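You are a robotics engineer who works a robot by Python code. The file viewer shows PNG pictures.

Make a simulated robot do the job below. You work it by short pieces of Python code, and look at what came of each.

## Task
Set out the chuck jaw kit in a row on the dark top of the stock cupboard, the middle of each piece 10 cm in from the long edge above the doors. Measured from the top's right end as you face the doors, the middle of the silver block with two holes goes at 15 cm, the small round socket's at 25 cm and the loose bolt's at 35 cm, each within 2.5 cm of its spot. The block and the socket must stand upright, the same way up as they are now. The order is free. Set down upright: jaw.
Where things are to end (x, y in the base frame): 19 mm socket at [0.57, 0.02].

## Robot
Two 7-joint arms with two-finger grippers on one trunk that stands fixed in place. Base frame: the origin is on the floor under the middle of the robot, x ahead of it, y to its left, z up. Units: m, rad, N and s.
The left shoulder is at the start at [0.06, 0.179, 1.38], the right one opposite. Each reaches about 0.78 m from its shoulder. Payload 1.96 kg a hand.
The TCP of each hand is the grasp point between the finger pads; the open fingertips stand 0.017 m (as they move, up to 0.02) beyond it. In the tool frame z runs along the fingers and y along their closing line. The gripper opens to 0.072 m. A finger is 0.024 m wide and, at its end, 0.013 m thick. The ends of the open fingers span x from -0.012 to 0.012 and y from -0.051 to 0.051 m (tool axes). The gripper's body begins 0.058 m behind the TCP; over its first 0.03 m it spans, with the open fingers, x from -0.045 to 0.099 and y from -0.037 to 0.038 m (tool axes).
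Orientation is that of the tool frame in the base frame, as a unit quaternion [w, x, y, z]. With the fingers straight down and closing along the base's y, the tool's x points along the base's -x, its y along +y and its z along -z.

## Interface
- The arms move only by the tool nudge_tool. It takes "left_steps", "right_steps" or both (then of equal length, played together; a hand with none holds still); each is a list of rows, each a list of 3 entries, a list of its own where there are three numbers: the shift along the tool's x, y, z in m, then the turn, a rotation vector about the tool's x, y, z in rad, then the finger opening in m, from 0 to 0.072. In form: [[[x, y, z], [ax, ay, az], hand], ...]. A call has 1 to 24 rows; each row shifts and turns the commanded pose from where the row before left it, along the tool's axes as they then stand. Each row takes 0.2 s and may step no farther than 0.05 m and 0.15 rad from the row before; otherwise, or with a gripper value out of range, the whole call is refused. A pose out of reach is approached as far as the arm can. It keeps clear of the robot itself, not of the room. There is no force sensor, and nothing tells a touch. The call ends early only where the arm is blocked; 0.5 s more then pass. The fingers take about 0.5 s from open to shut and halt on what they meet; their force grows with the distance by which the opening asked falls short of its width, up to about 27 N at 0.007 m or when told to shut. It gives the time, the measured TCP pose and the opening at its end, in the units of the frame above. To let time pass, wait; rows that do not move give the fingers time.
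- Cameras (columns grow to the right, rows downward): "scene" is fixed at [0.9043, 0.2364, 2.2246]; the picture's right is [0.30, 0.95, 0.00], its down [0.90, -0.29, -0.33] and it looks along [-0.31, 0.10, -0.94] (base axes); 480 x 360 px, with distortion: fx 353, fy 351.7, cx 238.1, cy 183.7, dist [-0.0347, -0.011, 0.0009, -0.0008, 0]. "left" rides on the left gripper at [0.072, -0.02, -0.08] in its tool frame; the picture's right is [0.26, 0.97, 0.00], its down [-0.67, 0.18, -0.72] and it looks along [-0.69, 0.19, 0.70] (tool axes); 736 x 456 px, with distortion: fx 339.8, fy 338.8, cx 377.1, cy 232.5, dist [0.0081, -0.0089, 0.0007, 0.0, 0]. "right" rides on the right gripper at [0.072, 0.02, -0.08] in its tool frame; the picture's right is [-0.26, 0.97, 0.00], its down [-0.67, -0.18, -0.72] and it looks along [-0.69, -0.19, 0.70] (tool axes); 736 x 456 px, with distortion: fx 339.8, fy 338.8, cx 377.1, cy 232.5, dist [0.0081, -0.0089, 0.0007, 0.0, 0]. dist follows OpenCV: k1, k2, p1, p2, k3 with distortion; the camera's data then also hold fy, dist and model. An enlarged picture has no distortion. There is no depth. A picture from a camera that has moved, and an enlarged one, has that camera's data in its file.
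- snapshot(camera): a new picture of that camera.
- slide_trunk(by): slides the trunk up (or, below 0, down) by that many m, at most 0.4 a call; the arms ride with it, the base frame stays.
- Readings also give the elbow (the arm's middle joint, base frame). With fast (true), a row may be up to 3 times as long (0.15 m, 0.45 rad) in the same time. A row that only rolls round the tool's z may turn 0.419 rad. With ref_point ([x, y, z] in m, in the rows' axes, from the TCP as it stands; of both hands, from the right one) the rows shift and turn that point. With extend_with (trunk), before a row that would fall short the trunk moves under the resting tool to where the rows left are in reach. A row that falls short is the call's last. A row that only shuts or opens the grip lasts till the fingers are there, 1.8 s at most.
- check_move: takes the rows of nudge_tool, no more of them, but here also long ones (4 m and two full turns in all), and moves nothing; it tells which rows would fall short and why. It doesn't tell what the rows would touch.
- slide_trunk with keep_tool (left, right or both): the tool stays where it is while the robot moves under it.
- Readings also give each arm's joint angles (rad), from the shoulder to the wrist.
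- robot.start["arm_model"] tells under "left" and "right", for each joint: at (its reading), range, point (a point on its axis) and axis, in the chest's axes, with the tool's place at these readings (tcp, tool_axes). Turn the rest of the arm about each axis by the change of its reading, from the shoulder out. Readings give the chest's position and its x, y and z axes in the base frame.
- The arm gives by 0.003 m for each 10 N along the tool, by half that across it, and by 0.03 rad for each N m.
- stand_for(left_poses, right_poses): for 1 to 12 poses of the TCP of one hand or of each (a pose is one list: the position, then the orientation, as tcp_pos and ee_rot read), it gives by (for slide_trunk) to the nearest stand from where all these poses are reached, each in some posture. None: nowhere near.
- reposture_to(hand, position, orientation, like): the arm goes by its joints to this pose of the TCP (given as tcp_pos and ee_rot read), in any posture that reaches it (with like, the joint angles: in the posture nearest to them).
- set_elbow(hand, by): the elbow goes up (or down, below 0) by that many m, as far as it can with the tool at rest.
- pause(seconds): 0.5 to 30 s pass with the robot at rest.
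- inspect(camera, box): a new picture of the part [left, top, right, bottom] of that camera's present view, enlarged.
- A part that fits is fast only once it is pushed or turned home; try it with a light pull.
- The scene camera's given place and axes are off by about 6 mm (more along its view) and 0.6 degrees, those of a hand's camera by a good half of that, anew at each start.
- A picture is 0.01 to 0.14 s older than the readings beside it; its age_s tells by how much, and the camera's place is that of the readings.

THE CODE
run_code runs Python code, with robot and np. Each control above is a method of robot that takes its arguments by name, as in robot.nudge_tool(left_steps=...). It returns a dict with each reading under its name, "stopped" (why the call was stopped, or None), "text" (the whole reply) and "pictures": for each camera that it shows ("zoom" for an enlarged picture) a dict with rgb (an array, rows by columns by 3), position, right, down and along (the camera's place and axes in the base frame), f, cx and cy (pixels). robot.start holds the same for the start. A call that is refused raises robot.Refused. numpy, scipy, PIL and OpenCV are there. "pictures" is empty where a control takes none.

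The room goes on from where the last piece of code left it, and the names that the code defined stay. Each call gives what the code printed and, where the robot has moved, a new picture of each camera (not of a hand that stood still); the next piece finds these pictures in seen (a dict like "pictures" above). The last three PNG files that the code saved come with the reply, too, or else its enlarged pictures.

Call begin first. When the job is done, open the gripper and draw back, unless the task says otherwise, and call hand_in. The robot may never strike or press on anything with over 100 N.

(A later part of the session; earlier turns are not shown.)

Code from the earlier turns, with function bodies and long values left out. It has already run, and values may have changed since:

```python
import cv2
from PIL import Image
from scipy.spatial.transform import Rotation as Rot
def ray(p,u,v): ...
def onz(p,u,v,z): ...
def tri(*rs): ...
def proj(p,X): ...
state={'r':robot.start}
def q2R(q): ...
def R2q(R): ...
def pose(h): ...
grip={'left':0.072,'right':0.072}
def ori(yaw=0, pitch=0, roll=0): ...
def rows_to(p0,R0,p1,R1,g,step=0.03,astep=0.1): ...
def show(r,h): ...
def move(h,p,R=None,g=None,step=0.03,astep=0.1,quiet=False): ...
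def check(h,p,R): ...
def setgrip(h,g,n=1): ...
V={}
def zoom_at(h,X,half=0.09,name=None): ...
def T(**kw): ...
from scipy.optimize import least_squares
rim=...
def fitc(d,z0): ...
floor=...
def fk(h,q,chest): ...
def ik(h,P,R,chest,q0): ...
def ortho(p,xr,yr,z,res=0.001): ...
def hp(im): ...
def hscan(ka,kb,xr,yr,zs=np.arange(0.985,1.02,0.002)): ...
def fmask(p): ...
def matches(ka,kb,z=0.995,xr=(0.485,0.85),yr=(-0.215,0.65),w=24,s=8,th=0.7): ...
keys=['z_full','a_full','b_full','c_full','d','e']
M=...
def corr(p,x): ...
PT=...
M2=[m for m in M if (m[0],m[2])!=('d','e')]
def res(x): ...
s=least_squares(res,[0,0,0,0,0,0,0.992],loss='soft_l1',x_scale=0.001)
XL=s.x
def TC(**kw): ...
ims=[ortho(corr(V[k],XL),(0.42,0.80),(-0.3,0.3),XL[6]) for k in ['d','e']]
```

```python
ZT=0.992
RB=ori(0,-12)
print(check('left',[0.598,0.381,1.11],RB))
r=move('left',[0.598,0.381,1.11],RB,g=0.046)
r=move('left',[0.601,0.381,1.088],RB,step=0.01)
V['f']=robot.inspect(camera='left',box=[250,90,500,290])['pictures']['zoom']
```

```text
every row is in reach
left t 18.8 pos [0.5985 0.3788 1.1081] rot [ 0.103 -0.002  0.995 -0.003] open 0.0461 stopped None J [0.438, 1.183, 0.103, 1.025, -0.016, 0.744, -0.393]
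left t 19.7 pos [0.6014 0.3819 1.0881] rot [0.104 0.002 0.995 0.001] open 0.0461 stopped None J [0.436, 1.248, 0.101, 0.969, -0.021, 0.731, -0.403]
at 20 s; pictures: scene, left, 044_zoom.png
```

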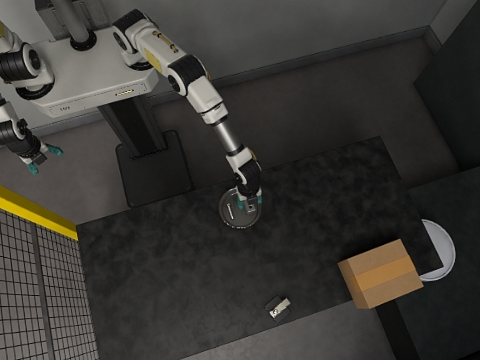

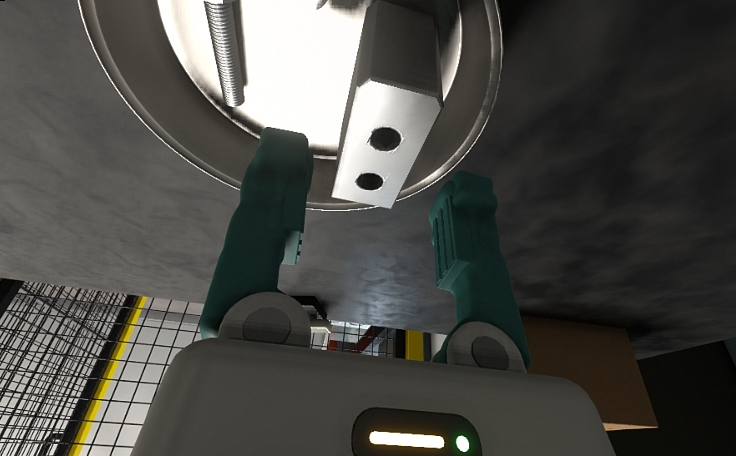

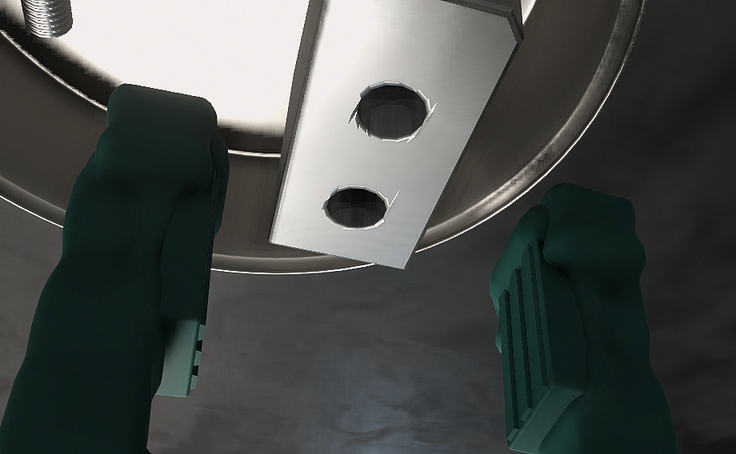

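```python
for n,uv in {'hole1':(391,111),'hole2':(356,208),'far-y':(270,243),'far+y':(404,269)}.items():
    print(n,TC(**PT[n],f=uv), onz(corr(V['f'],XL),*uv,1.056), onz(V['f'],*uv,1.058))
r=move('left',[0.601,0.3805,1.060],RB,step=0.007)
V['g']=robot.inspect(camera='left',box=[230,100,530,330])['pictures']['zoom']
```

```text
hole1 (array([0.5907, 0.3806, 1.0563]), array([0.7, 0.2, 0.4, 0.5, 0.4])) [0.5905 0.3806 1.056 ] [0.5923 0.3813 1.058 ]
hole2 (array([0.6148, 0.3807, 1.056 ]), array([0.9, 0.4, 0.5, 0.4, 0.4])) [0.6142 0.3807 1.056 ] [0.6157 0.3814 1.058 ]
far-y (array([0.6305, 0.3671, 1.0555]), array([0.7, 0.4, 0.3, 0.7, 0.4])) [0.6292 0.3671 1.056 ] [0.6306 0.368  1.058 ]
far+y (array([0.6306, 0.3946, 1.0555]), array([0.8, 0.4, 0.4, 0.5, 0.5])) [0.6291 0.3941 1.056 ] [0.6303 0.3947 1.058 ]
left t 21.1 pos [0.6014 0.379  1.0597] rot [ 0.103 -0.003  0.995  0.   ] open 0.0461 stopped None J [0.426, 1.333, 0.096, 0.904, -0.019, 0.712, -0.393]
at 21 s; pictures: scene, left, 047_zoom.png
```

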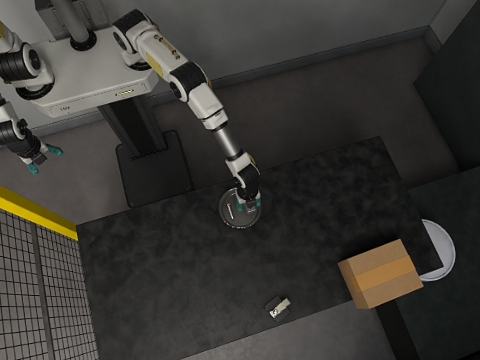

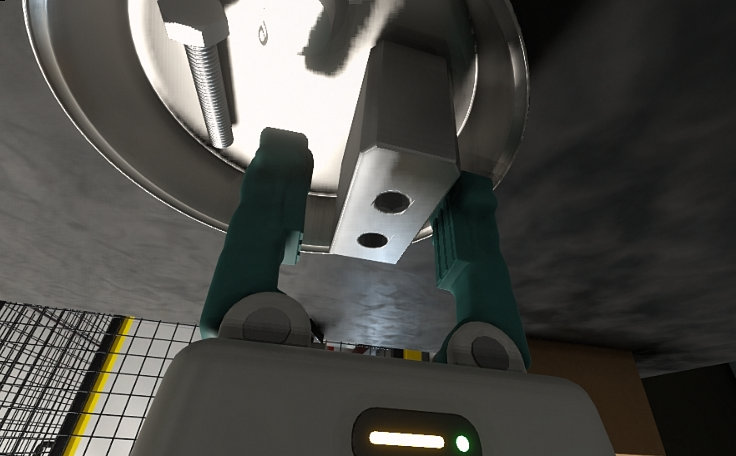

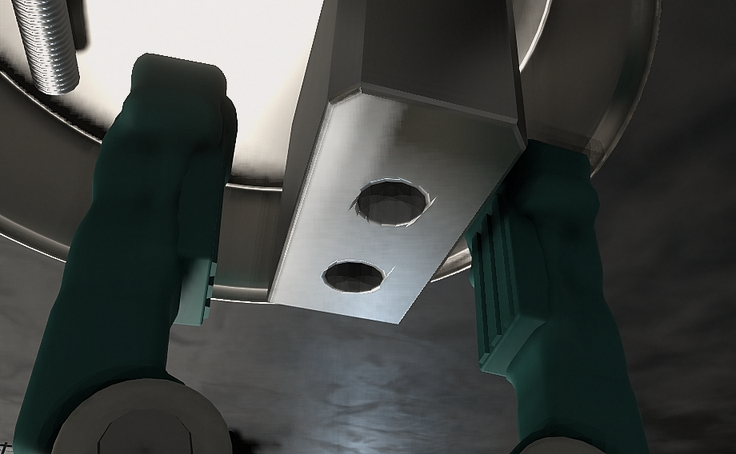

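```python
def rel(h,d,g=None,step=0.01,quiet=False):
    p0,R0=pose(h); return move(h,p0+np.array(d,float),R0,g=g,step=step,quiet=quiet)
r=rel('left',[0,0.0015,0],g=0.035)
r=setgrip('left',0.035,2)
r=rel('left',[0,0,-0.013],step=0.005)
r=setgrip('left',0.0)
V['h']=robot.snapshot(camera='left')['pictures']['left']
PG,RG=pose('left')
```

```text
left t 21.9 pos [0.6006 0.3822 1.0599] rot [ 0.102 -0.003  0.995  0.   ] open 0.0348 stopped None J [0.429, 1.335, 0.098, 0.899, -0.019, 0.716, -0.396]
left t 22.4 pos [0.6006 0.3823 1.0599] rot [ 0.102 -0.003  0.995  0.   ] open 0.0348 stopped None J [0.429, 1.335, 0.096, 0.899, -0.019, 0.716, -0.396]
left t 23.4 pos [0.6005 0.38   1.0469] rot [ 0.102 -0.003  0.995 -0.001] open 0.0348 stopped None J [0.428, 1.379, 0.096, 0.86, -0.019, 0.712, -0.4]
left t 24.2 pos [0.6011 0.3811 1.048 ] rot [ 0.105 -0.002  0.994 -0.002] open 0.0289 stopped None J [0.435, 1.374, 0.103, 0.871, -0.016, 0.703, -0.407]
at 24 s; pictures: scene, left
```

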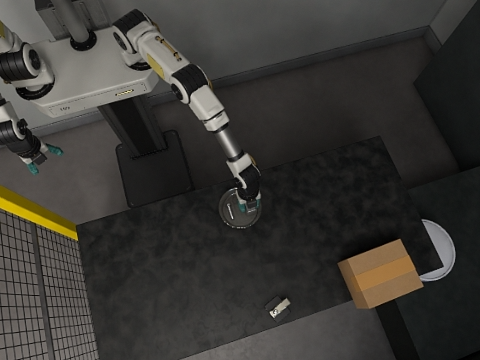

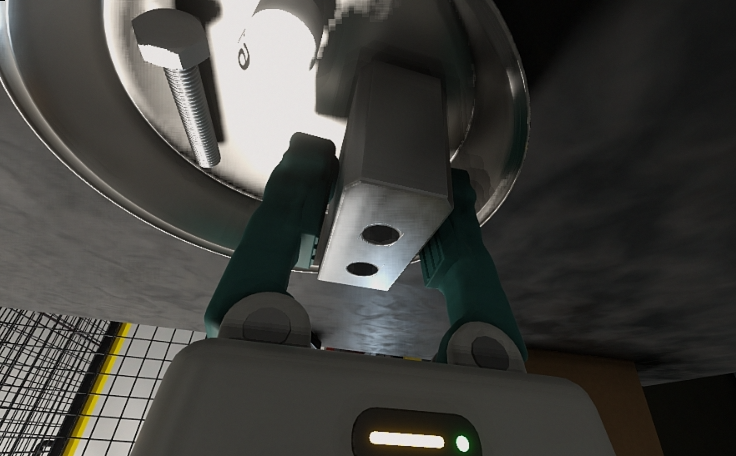

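```python
V['r2']=robot.inspect(camera='scene',box=[200,170,280,245])['pictures']['zoom']
r=rel('left',[0,0,0.008],step=0.002)
V['i']=robot.snapshot(camera='left')['pictures']['left']
for k in ['h','i']:
    c=corr(V[k],XL); print(k,proj(c,[0.6289,0.3136,1.0107]),proj(c,[0.5751,0.313,1.0237]))
```

```text
left t 25.7 pos [0.6013 0.3819 1.0552] rot [ 0.108 -0.003  0.994 -0.001] open 0.0289 stopped None J [0.436, 1.333, 0.103, 0.915, -0.017, 0.696, -0.405]
h [206.5273 155.3304] [156.6269  49.2797]
i [212.5514 143.7417] [168.1199  37.2236]
at 26 s; pictures: scene, left, 055_zoom.png
```

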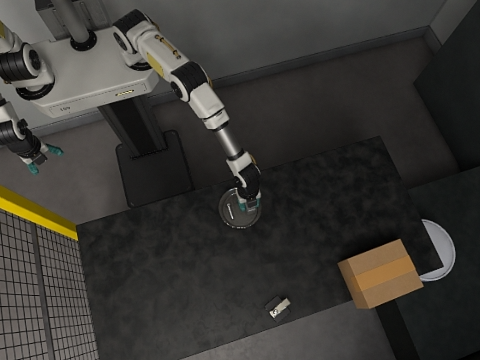

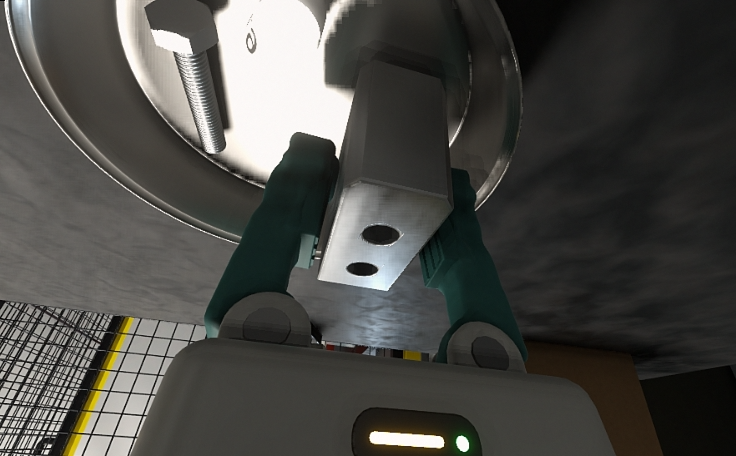

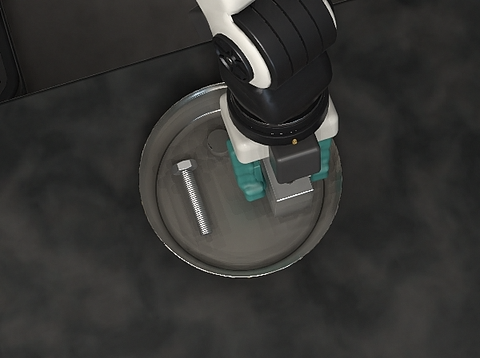

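```python
r=rel('left',[0,0,0.02],step=0.005)
r=move('left',[0.598,0.378,1.115],RG,step=0.012)
V['j']=robot.snapshot(camera='left')['pictures']['left']
print(check('left',[0.574,-0.079,1.10],RG))
Image.fromarray(V['j']['rgb']).save('j.png')
```

```text
left t 27.1 pos [0.6009 0.3817 1.0746] rot [ 0.106 -0.002  0.994 -0.001] open 0.0289 stopped None J [0.436, 1.283, 0.103, 0.948, -0.016, 0.716, -0.401]
left t 28.3 pos [0.5971 0.3773 1.1154] rot [ 0.106 -0.002  0.994 -0.001] open 0.0289 stopped None J [0.436, 1.15, 0.103, 1.059, -0.014, 0.735, -0.389]
every row is in reach
at 28 s; pictures: scene, left, j.png
```

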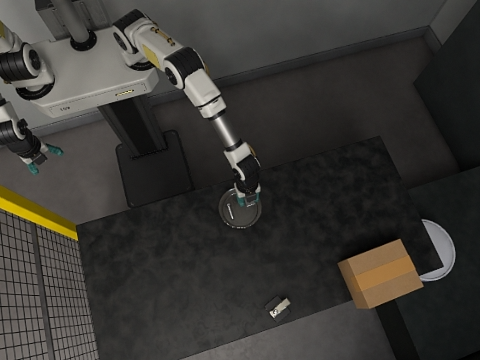

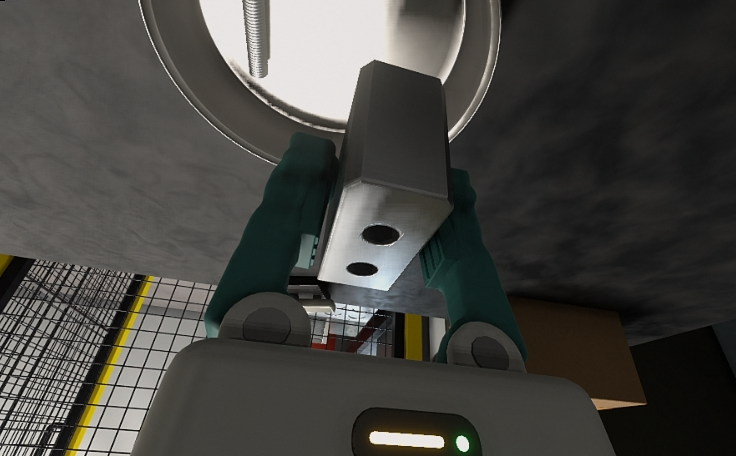

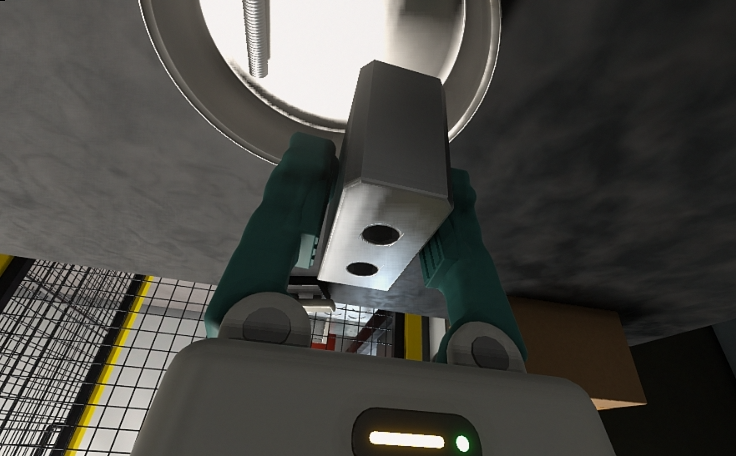

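```python
r=move('left',[0.574,-0.079,1.11],RG,step=0.022)
r=move('left',[0.574,-0.079,1.048],RG,step=0.01)
pr=robot.snapshot(camera='right')['pictures']['right']
print(proj(pr,[0.574,-0.079,1.0]))
z=zoom_at('right',[0.574,-0.079,1.02],half=0.06,name='r3')
```

```text
left t 33.0 pos [ 0.5742 -0.0815  1.108 ] rot [ 0.102 -0.003  0.995  0.002] open 0.0289 stopped None J [-0.546, 1.197, -0.086, 0.993, -0.038, 0.773, 0.552]
left t 35.5 pos [ 0.5732 -0.0756  1.0478] rot [ 0.106  0.     0.994 -0.004] open 0.0289 stopped None J [-0.527, 1.349, -0.077, 0.909, -0.035, 0.693, 0.539]
[427.3608 231.8514]
at 36 s; pictures: scene, left, 068_zoom.png
```

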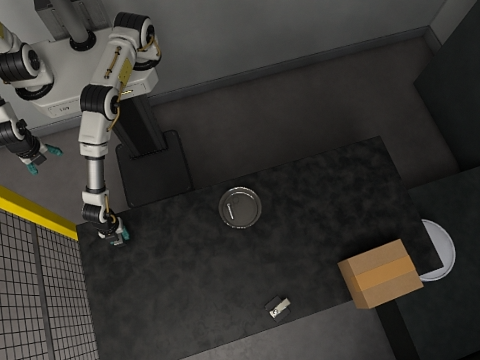

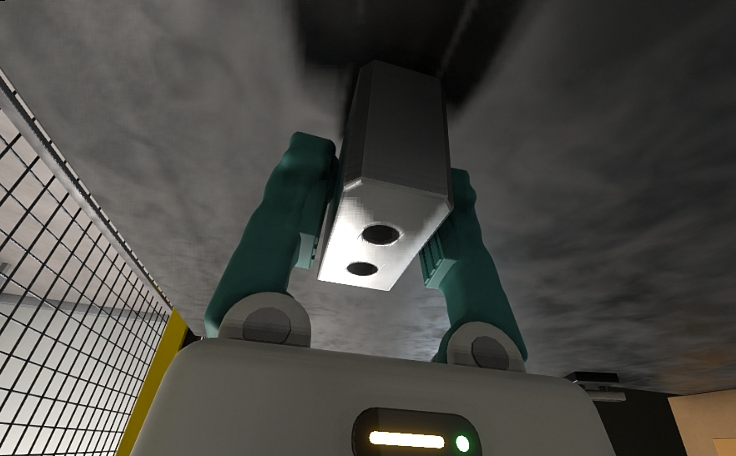

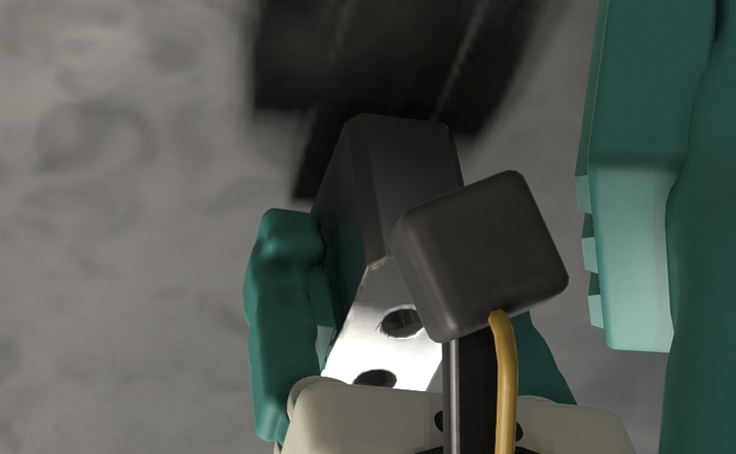

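```python
r=rel('left',[0,-0.002,-0.009],step=0.003)
def creep(h,n,dz=0.0015,thr=0.0014):
    z0=pose(h)[0][2]
    for i in range(n):
        r=rel(h,[0,0,-dz],quiet=True); r=robot.nudge_tool(**{h+'_steps':[[[0,0,0],[0,0,0],grip[h]]]}); state['r']=r
        p,R=pose(h); lag=p[2]-(z0-dz*(i+1))
        print(i,p,r[h+'_ee_rot'],'lag %.4f'%lag,r[h+'_opening'])
        if lag>thr: break
creep('left',6)
z=zoom_at('right',[0.574,-0.079,1.01],half=0.05,name='r4')
```

```text
left t 36.6 pos [ 0.5743 -0.0781  1.0402] rot [ 0.106  0.     0.994 -0.004] open 0.0289 stopped None J [-0.532, 1.379, -0.079, 0.883, -0.035, 0.691, 0.546]
0 [ 0.5729 -0.0775  1.039 ] [0.106, 0.0, 0.994, -0.004] lag 0.0003 0.0289
1 [ 0.5735 -0.0782  1.0363] [0.106, 0.0, 0.994, -0.004] lag -0.0009 0.0289
2 [ 0.5743 -0.0769  1.0363] [0.106, 0.0, 0.994, -0.004] lag 0.0006 0.0289
3 [ 0.5735 -0.079   1.0341] [0.106, 0.0, 0.994, -0.004] lag -0.0001 0.0289
4 [ 0.5727 -0.0776  1.0333] [0.106, 0.0, 0.994, -0.004] lag 0.0006 0.0289
5 [ 0.5729 -0.0779  1.0333] [0.106, 0.0, 0.994, -0.004] lag 0.0021 0.0289
at 42 s; pictures: scene, left, 084_zoom.png
```

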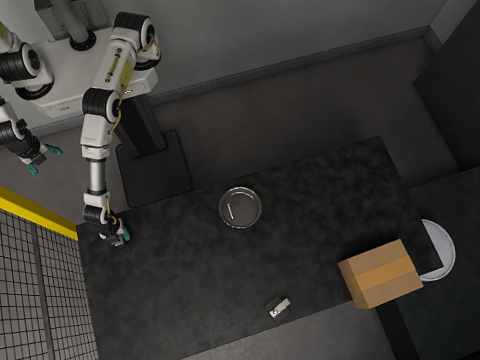

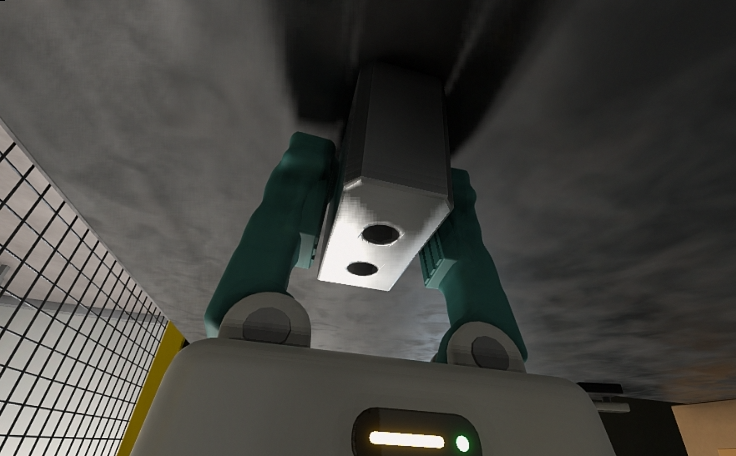

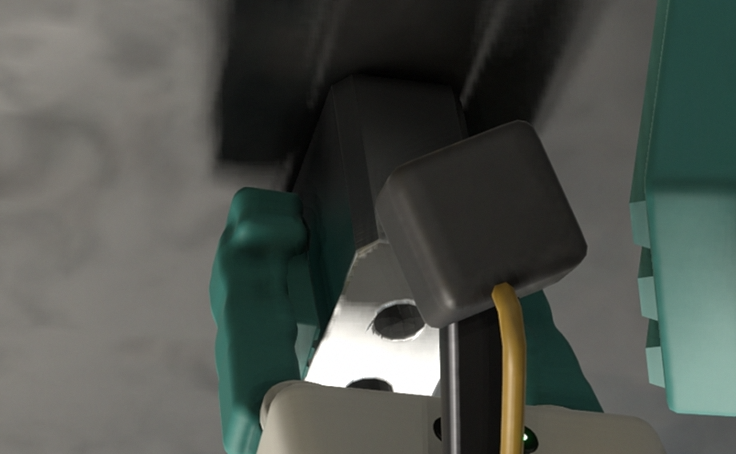

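```python
creep('left',1)
print(state['r']['left_joint angles'])
```

```text
0 [ 0.5729 -0.078   1.0333] [0.106, 0.0, 0.994, -0.004] lag 0.0015 0.0289
[-0.529, 1.414, -0.077, 0.84, -0.033, 0.702, 0.545]
at 43 s; pictures: scene
```

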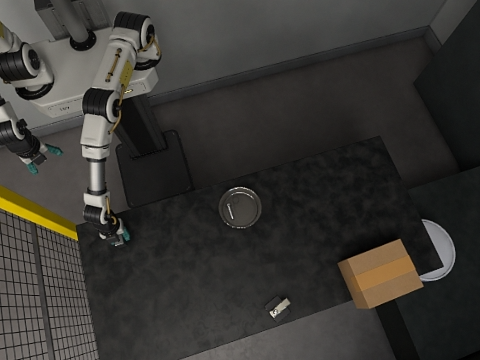

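```python
r=rel('left',[0,0,0.002])
r=setgrip('left',0.034)
r=setgrip('left',0.055)
r=rel('left',[0,0,0.07],step=0.012)
V['k']=robot.snapshot(camera='left')['pictures']['left']
z=zoom_at('right',[0.574,-0.079,1.01],half=0.06,name='r5')
```

```text
left t 43.3 pos [ 0.573  -0.078   1.0333] rot [ 0.106  0.     0.994 -0.004] open 0.0289 stopped None J [-0.529, 1.414, -0.077, 0.84, -0.033, 0.7, 0.546]
left t 44.3 pos [ 0.5751 -0.0777  1.0316] rot [ 0.105  0.     0.994 -0.004] open 0.0346 stopped None J [-0.529, 1.421, -0.077, 0.833, -0.033, 0.702, 0.545]
left t 44.8 pos [ 0.5739 -0.079   1.0301] rot [ 0.104  0.001  0.995 -0.003] open 0.0551 stopped None J [-0.531, 1.419, -0.079, 0.836, -0.035, 0.702, 0.546]
left t 46.6 pos [ 0.5734 -0.0772  1.1014] rot [ 0.104  0.001  0.995 -0.003] open 0.0551 stopped None J [-0.534, 1.201, -0.079, 1.012, -0.035, 0.744, 0.532]
at 47 s; pictures: scene, left, 095_zoom.png
```

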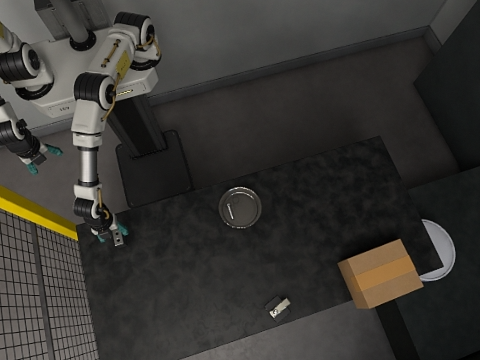

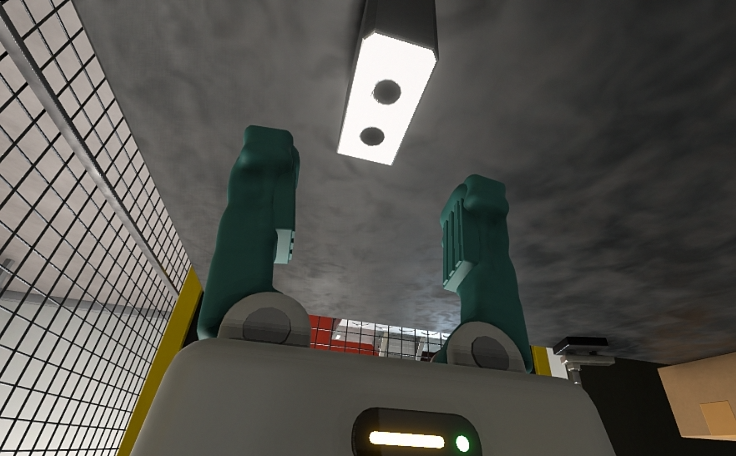

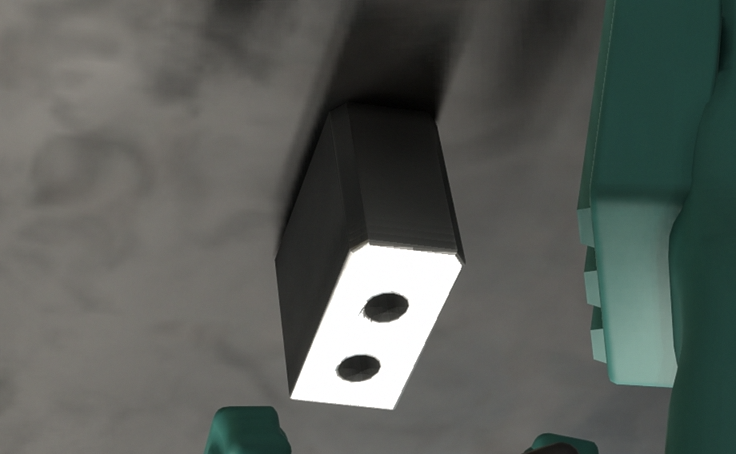

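```python
c=corr(V['k'],XL)
print('block holes',onz(c,387,92,1.0413),onz(c,372,136,1.0413))
RS=ori(0,-7)
print(check('left',[0.585,0.314,1.09],RS))
r=move('left',[0.56,0.05,1.11],RS,g=0.018)
r=move('left',[0.575,0.314,1.10],RS)
r=move('left',[0.585,0.314,1.065],RS,step=0.01)
V['l']=robot.snapshot(camera='left')['pictures']['left']
V['l2']=robot.inspect(camera='left',box=[190,0,560,330])['pictures']['zoom']
PL,RL=pose('left')
```

```text
block holes [ 0.5673 -0.0787  1.0413] [ 0.5913 -0.0791  1.0413]
every row is in reach
left t 48.1 pos [0.5598 0.0483 1.1089] rot [ 0.063 -0.001  0.998 -0.002] open 0.0186 stopped None J [-0.283, 1.005, -0.026, 1.358, -0.014, 0.656, 0.284]
left t 51.1 pos [0.5758 0.315  1.0989] rot [ 0.062 -0.002  0.998 -0.003] open 0.0186 stopped None J [0.3, 1.093, 0.051, 1.223, -0.009, 0.705, -0.271]
left t 52.3 pos [0.585  0.3126 1.0651] rot [0.057 0.004 0.998 0.002] open 0.0186 stopped None J [0.284, 1.22, 0.042, 1.098, -0.017, 0.709, -0.265]
at 52 s; pictures: scene, left, 102_zoom.png
```

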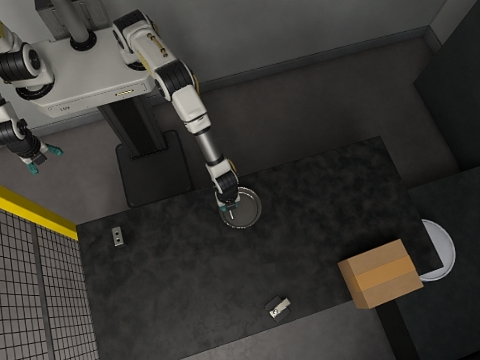

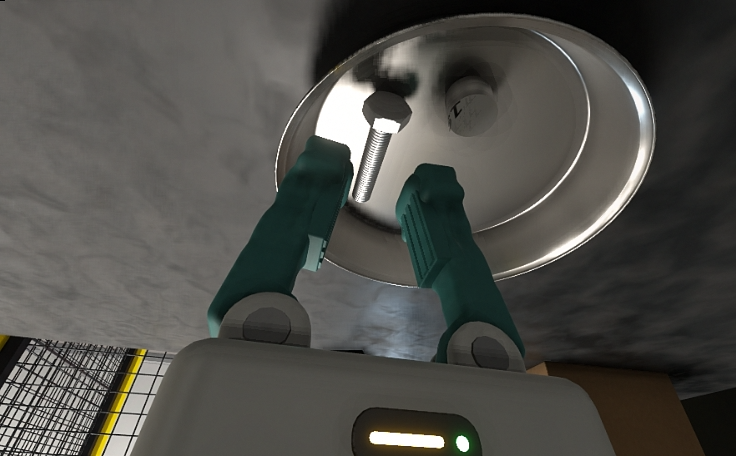

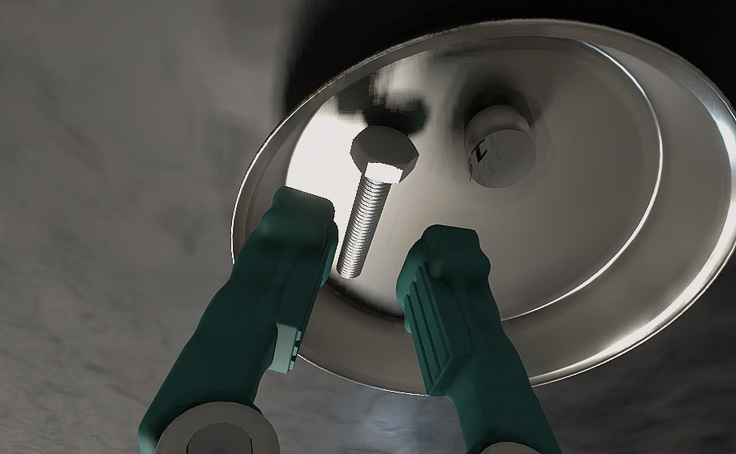

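```python
def intool(p,u,v,P,R,x):
    o,d=ray(p,u,v); o=R.inv().apply(o-P); d=R.inv().apply(d); return o+d*(x-o[0])/d[0]
c=corr(V['l2'],XL)
for nm,uv in [('Ltip out',(279,189)),('Ltip in',(333,203)),('Rtip in',(426,228)),('Rtip out',(477,232)),('Lout1',(260,222)),('Lout2',(232,270)),('Lout3',(200,325)),('Lout4',(170,375)),('Lout5',(139,428)),('Rout1',(490,265)),('Rout2',(503,330)),('Rout3',(530,385))]:
    print(nm,[intool(c,*uv,PL,RL,x) for x in (0.004,0.008,0.012)])
print('tip',TC(**PT['btip'],l2=(349,272)))
print('head',TC(**PT['bhead'],l2=(383,173)))
print('sock',TC(**PT['sock'],l2=(503,158)))
print('sock rim',[onz(c,u,v,1.0205) for u,v in [(470,160),(536,154),(500,188),(503,129)]])
for k in ['a','b2','c','l2']: V[k+'c']=corr(V[k],XL)
rim2={'ac':rim['a'][:4],'b2c':rim['b2'][:2],'cc':rim['c'][:4],'l2c':[(231,245),(540,18),(420,395),(280,125)]}
print(fitc(rim2,1.035))
fl2={'ac':floor['a'],'cc':floor['c'],'b2c':floor['b2'],'l2c':[(286,180),(662,160),(600,270),(530,38),(310,120)]}
print(fitc(fl2,1.006))
```

```text
Ltip out [array([ 0.004 , -0.0265,  0.0361]), array([ 0.008 , -0.0261,  0.0297]), array([ 0.012 , -0.0257,  0.0232])]
Ltip in [array([ 0.004 , -0.0114,  0.0354]), array([ 0.008 , -0.0119,  0.0289]), array([ 0.012 , -0.0123,  0.0225])]
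Rtip in [array([0.004 , 0.0158, 0.0335]), array([0.008 , 0.0138, 0.0272]), array([0.012 , 0.0118, 0.0209])]
Rtip out [array([0.004 , 0.0323, 0.0375]), array([0.008 , 0.0293, 0.031 ]), array([0.012 , 0.0264, 0.0245])]
Lout1 [array([ 0.004 , -0.0289,  0.0195]), array([ 0.008 , -0.0284,  0.014 ]), array([ 0.012 , -0.0279,  0.0085])]
Lout2 [array([ 0.004 , -0.0318,  0.0002]), array([ 0.008 , -0.0311, -0.0042]), array([ 0.012 , -0.0304, -0.0086])]
Lout3 [array([ 0.004 , -0.0344, -0.0169]), array([ 0.008 , -0.0335, -0.0203]), array([ 0.012 , -0.0327, -0.0238])]
Lout4 [array([ 0.004 , -0.0363, -0.0292]), array([ 0.008 , -0.0354, -0.0319]), array([ 0.012 , -0.0345, -0.0347])]
Lout5 [array([ 0.004 , -0.0379, -0.0397]), array([ 0.008 , -0.0369, -0.0419]), array([ 0.012 , -0.0359, -0.0441])]
Rout1 [array([0.004 , 0.0335, 0.0225]), array([0.008 , 0.0305, 0.0168]), array([0.012 , 0.0275, 0.0111])]
Rout2 [array([ 0.004 ,  0.0321, -0.0024]), array([ 0.008 ,  0.0291, -0.0067]), array([ 0.012 ,  0.0262, -0.0109])]
Rout3 [array([ 0.004 ,  0.0351, -0.0179]), array([ 0.008 ,  0.032 , -0.0213]), array([ 0.012 ,  0.0289, -0.0247])]
tip (array([0.6288, 0.3139, 1.0112]), array([0.6, 0.3, 0.5, 1. ]))
head (array([0.5752, 0.313 , 1.0239]), array([0.4, 0.1, 0.3, 0.4]))
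sock (array([0.5644, 0.3443, 1.0205]), array([0.6, 0.7, 0.6, 0.7, 0.4]))
sock rim [array([0.5677, 0.3356, 1.0205]), array([0.5613, 0.352 , 1.0205]), array([0.5739, 0.3477, 1.0205]), array([0.557 , 0.3401, 1.0205])]
(array([0.6001, 0.3489, 1.034 , 0.0744]), array([ 0.2,  0.4, -0.4, -0.4, -0.1,  0.4, -0.1,  0.3,  0.4,  0.2, -0.3,
       -0.2,  0.2, -0.5]))
(array([0.5999, 0.3495, 1.0042, 0.0621]), array([ 1.4, -1.3,  0.2, -0.5, -1.5,  0.8,  0.6,  0.1, -0.5,  0.7,  1.2,
       -0.8,  0.9,  0.5,  0. , -2.4,  0.6]))
at 52 s; pictures: none, as the robot has not moved
```

```python
r=move('left',[0.595,0.3158,1.055],RS,step=0.006)
r=rel('left',[0,0,-0.012],step=0.004)
V['m']=robot.inspect(camera='left',box=[230,60,530,300])['pictures']['zoom']
P,R=pose('left');c=corr(V['m'],XL)
print(proj(c,[0.6288,0.3139,1.0112]),proj(c,[0.5752,0.313,1.0239]))
```

```text
left t 53.2 pos [0.5943 0.3158 1.0558] rot [ 0.063 -0.002  0.998  0.001] open 0.0186 stopped None J [0.286, 1.281, 0.042, 1.011, -0.014, 0.73, -0.264]
left t 54.4 pos [0.5948 0.3171 1.0437] rot [ 0.063 -0.002  0.998  0.001] open 0.0186 stopped None J [0.286, 1.323, 0.042, 0.974, -0.014, 0.724, -0.265]
[314.4834 295.0582] [368.778  153.1799]
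at 54 s; pictures: scene, left, 106_zoom.png
```

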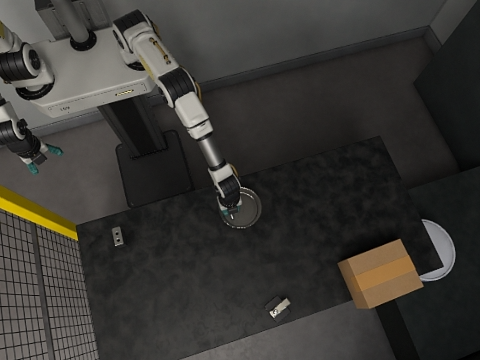

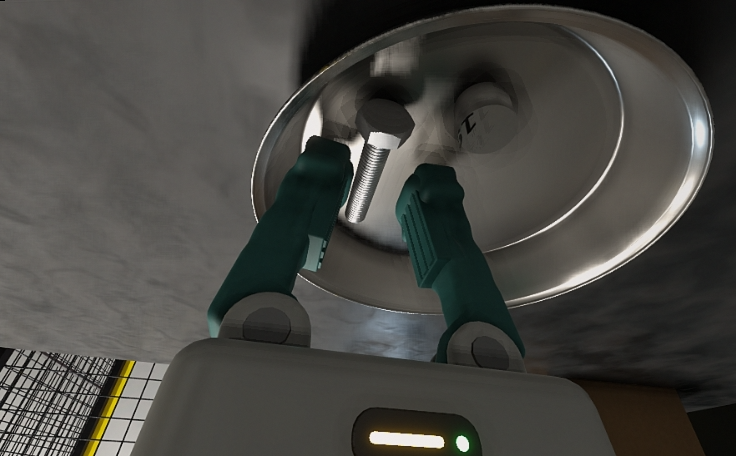

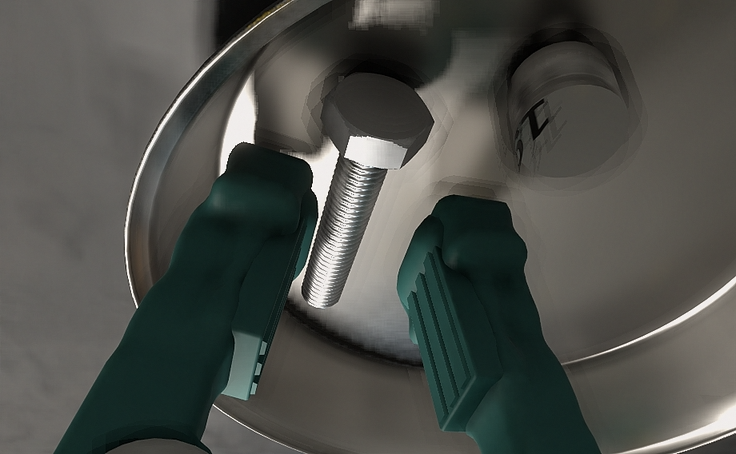

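```python
r=rel('left',[0,0,-0.010],step=0.003)
V['n']=robot.inspect(camera='left',box=[230,60,530,300])['pictures']['zoom']
creep('left',4,thr=0.0016)
V['o']=robot.inspect(camera='left',box=[230,60,530,300])['pictures']['zoom']
```

```text
left t 55.5 pos [0.5942 0.3174 1.0336] rot [ 0.063 -0.002  0.998  0.001] open 0.0186 stopped None J [0.286, 1.353, 0.042, 0.951, -0.014, 0.717, -0.267]
0 [0.5949 0.3181 1.0326] [0.063, -0.002, 0.998, 0.001] lag 0.0005 0.0186
1 [0.5947 0.3166 1.0315] [0.063, -0.002, 0.998, 0.001] lag 0.0009 0.0186
2 [0.5947 0.3166 1.0314] [0.062, -0.001, 0.998, 0.001] lag 0.0023 0.0186
at 58 s; pictures: scene, left, 109_zoom.png, 116_zoom.png
```

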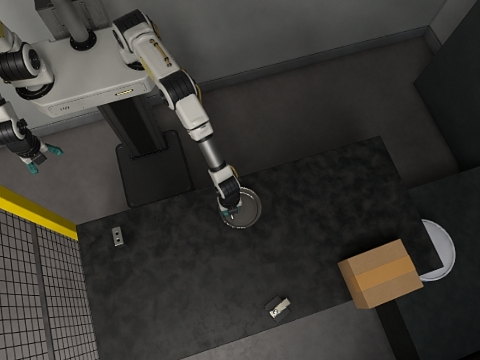

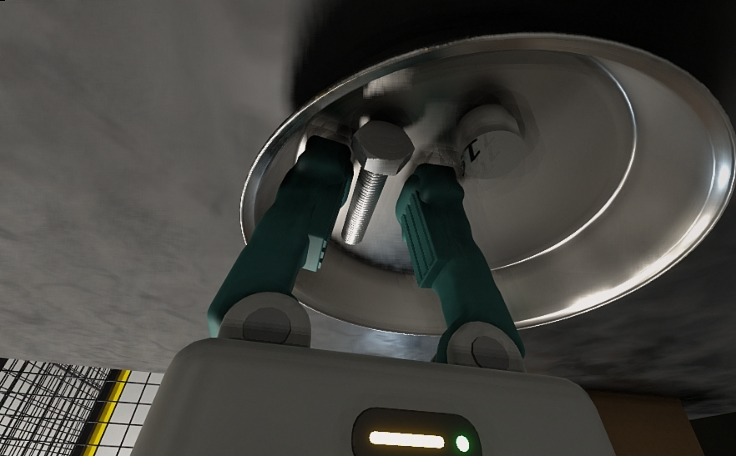

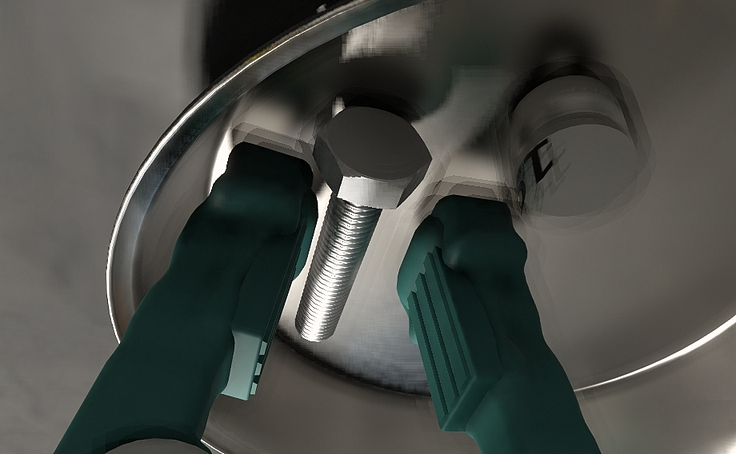

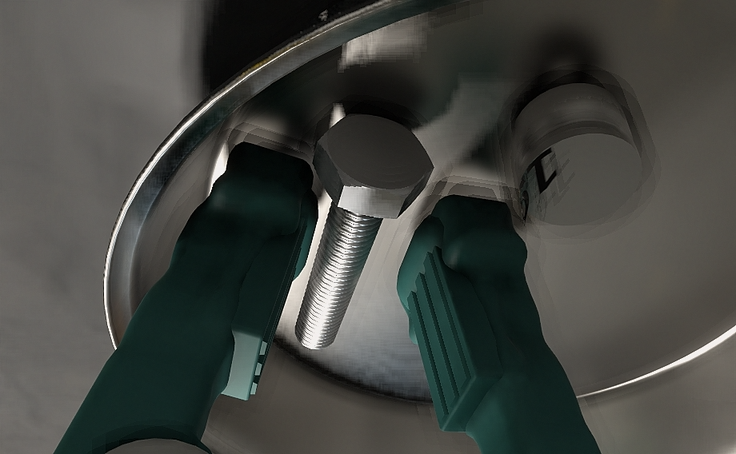

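```python
creep('left',1)
V['p']=robot.inspect(camera='left',box=[280,100,480,260])['pictures']['zoom']
V['p2']=robot.inspect(camera='scene',box=[200,180,260,235])['pictures']['zoom']
```

```text
0 [0.5947 0.3165 1.0314] [0.062, -0.001, 0.998, 0.001] lag 0.0015 0.0186
at 59 s; pictures: scene, 120_zoom.png, 121_zoom.png
```

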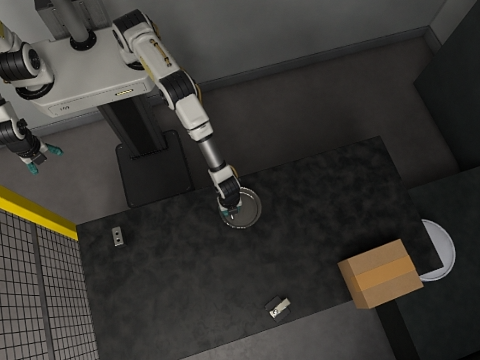

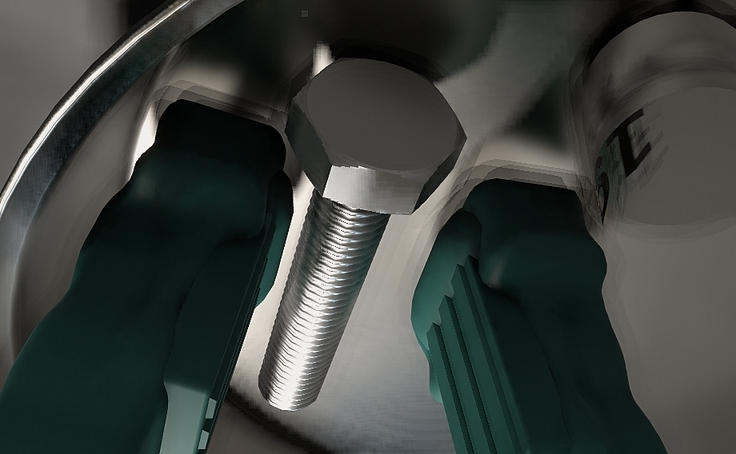

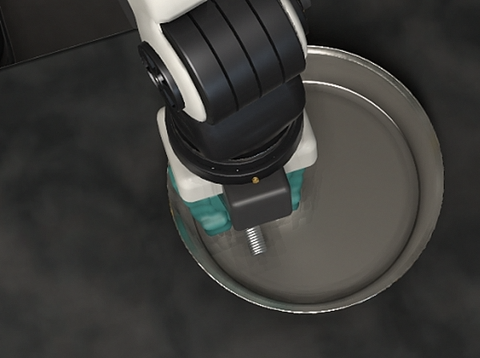

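```python
r=rel('left',[0,0,0.0048],step=0.003)
r=setgrip('left',0.0186,2)
r=rel('left',[0,-0.0012,0],g=0.014)
r=setgrip('left',0.014,2)
r=setgrip('left',0.0)
PG2,RG2=pose('left')
V['q']=robot.inspect(camera='left',box=[280,100,480,260])['pictures']['zoom']
```

```text
left t 59.2 pos [0.5948 0.3164 1.0315] rot [0.061 0.    0.998 0.   ] open 0.0186 stopped None J [0.286, 1.36, 0.042, 0.944, -0.014, 0.717, -0.267]
left t 59.8 pos [0.5945 0.3173 1.0329] rot [0.062 0.    0.998 0.   ] open 0.0186 stopped None J [0.284, 1.356, 0.042, 0.948, -0.014, 0.717, -0.267]
left t 60.5 pos [0.5931 0.316  1.0321] rot [ 0.065 -0.002  0.998 -0.001] open 0.0145 stopped None J [0.288, 1.349, 0.045, 0.963, -0.012, 0.702, -0.269]
left t 61.0 pos [0.5931 0.316  1.0321] rot [ 0.065 -0.002  0.998 -0.001] open 0.0145 stopped None J [0.288, 1.349, 0.045, 0.963, -0.012, 0.702, -0.269]
left t 61.8 pos [0.5932 0.3159 1.0318] rot [ 0.065 -0.002  0.998 -0.001] open 0.0096 stopped None J [0.286, 1.351, 0.045, 0.96, -0.012, 0.703, -0.269]
at 62 s; pictures: scene, left, 128_zoom.png
```

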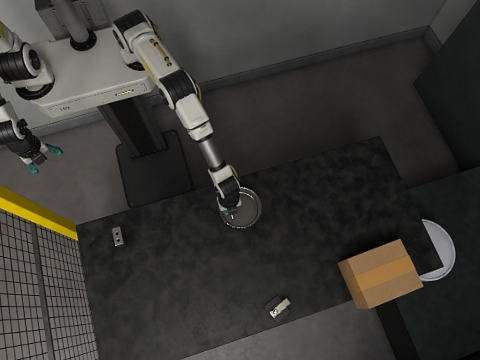

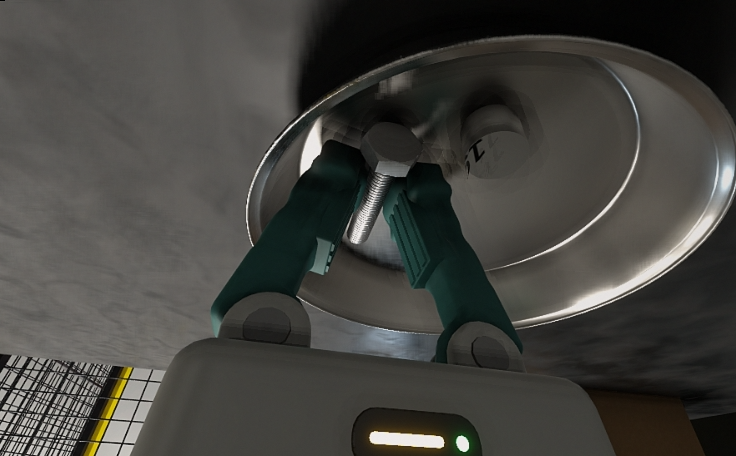

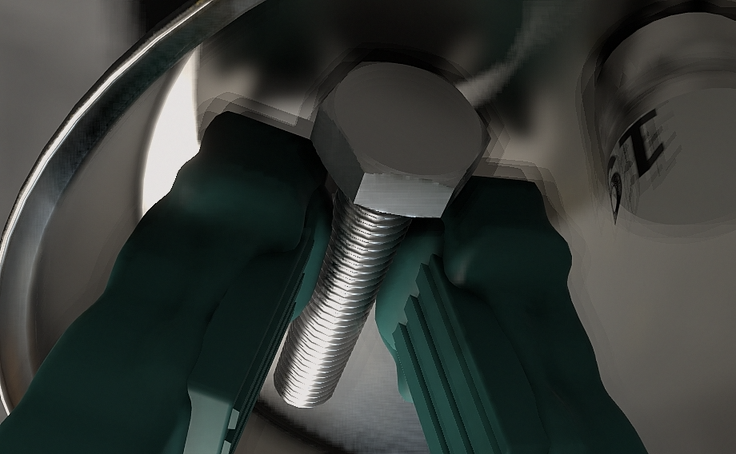

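```python
r=rel('left',[0,0.001,0.010],step=0.002)
V['s']=robot.inspect(camera='left',box=[280,100,480,260])['pictures']['zoom']
```

```text
left t 63.4 pos [0.5932 0.3161 1.0413] rot [ 0.065 -0.002  0.998 -0.001] open 0.0096 stopped None J [0.29, 1.318, 0.047, 0.99, -0.01, 0.707, -0.271]
at 63 s; pictures: scene, left, 131_zoom.png
```

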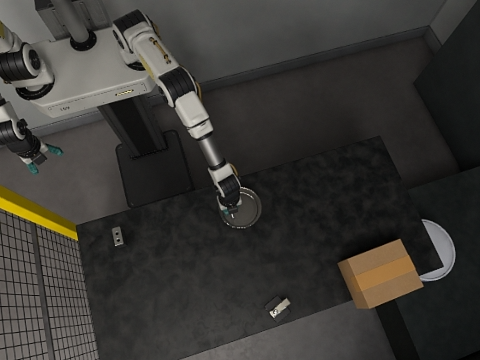

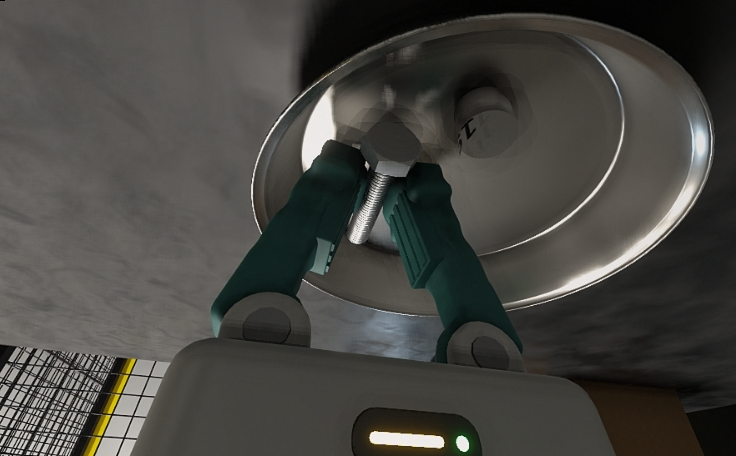

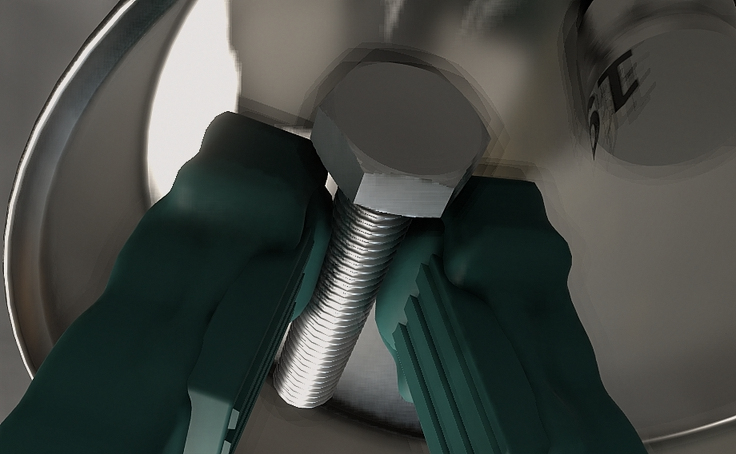

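```python
r=rel('left',[0,0.006,0.055],step=0.008)
r=move('left',[0.569,0.121,1.09],RG2,step=0.02)
r=move('left',[0.569,0.121,1.024],RG2,step=0.009)
V['t']=robot.inspect(camera='left',box=[280,100,480,260])['pictures']['zoom']
```

```text
left t 65.2 pos [0.5941 0.3223 1.0968] rot [ 0.065 -0.002  0.998 -0.001] open 0.0096 stopped None J [0.304, 1.164, 0.049, 1.086, -0.009, 0.764, -0.278]
left t 68.4 pos [0.5697 0.1199 1.0908] rot [ 0.065 -0.002  0.998 -0.001] open 0.0096 stopped None J [-0.126, 1.037, -0.009, 1.363, -0.012, 0.609, 0.134]
left t 70.4 pos [0.5684 0.124  1.0234] rot [ 0.064 -0.002  0.998 -0.001] open 0.0096 stopped None J [-0.119, 1.227, -0.009, 1.257, -0.012, 0.525, 0.129]
at 70 s; pictures: scene, left, 136_zoom.png
```

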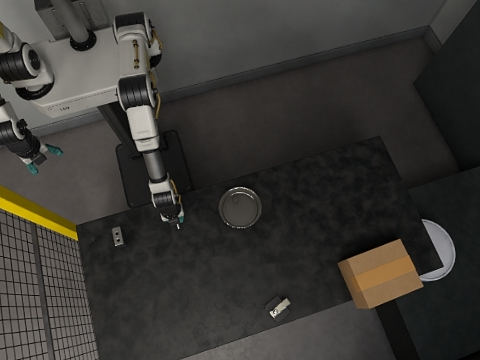

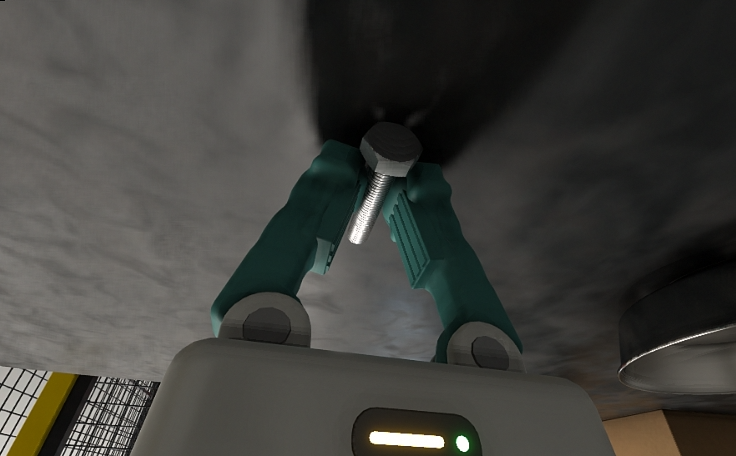

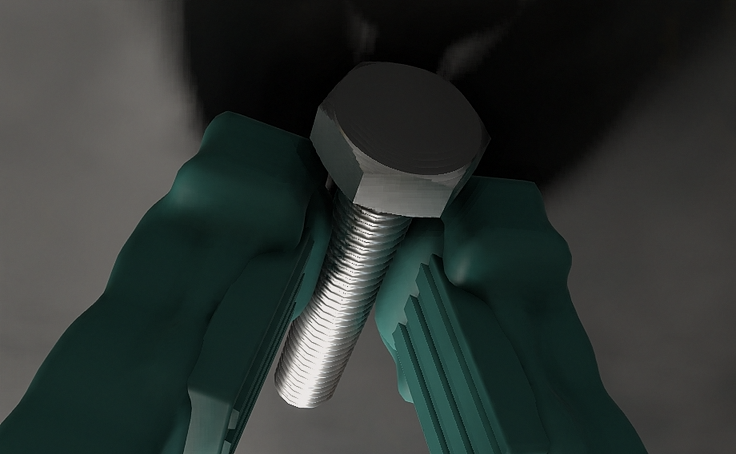

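```python
r=rel('left',[0,-0.002,-0.003],step=0.003)
creep('left',5,thr=0.0016)
V['u']=robot.inspect(camera='left',box=[280,100,480,260])['pictures']['zoom']
```

```text
left t 71.1 pos [0.5673 0.1221 1.0216] rot [ 0.064 -0.002  0.998 -0.001] open 0.0096 stopped None J [-0.124, 1.236, -0.01, 1.246, -0.012, 0.527, 0.134]
0 [0.5699 0.1208 1.0191] [0.065, -0.002, 0.998, -0.001] lag -0.0010 0.0096
1 [0.5691 0.122  1.0188] [0.065, -0.002, 0.998, -0.001] lag 0.0002 0.0096
2 [0.5689 0.1212 1.0169] [0.065, -0.002, 0.998, -0.001] lag -0.0002 0.0096
3 [0.569  0.1211 1.0168] [0.065, -0.002, 0.998, -0.001] lag 0.0012 0.0096
4 [0.5691 0.1209 1.0164] [0.066, -0.002, 0.998, -0.001] lag 0.0023 0.0096
at 75 s; pictures: scene, left, 149_zoom.png
```

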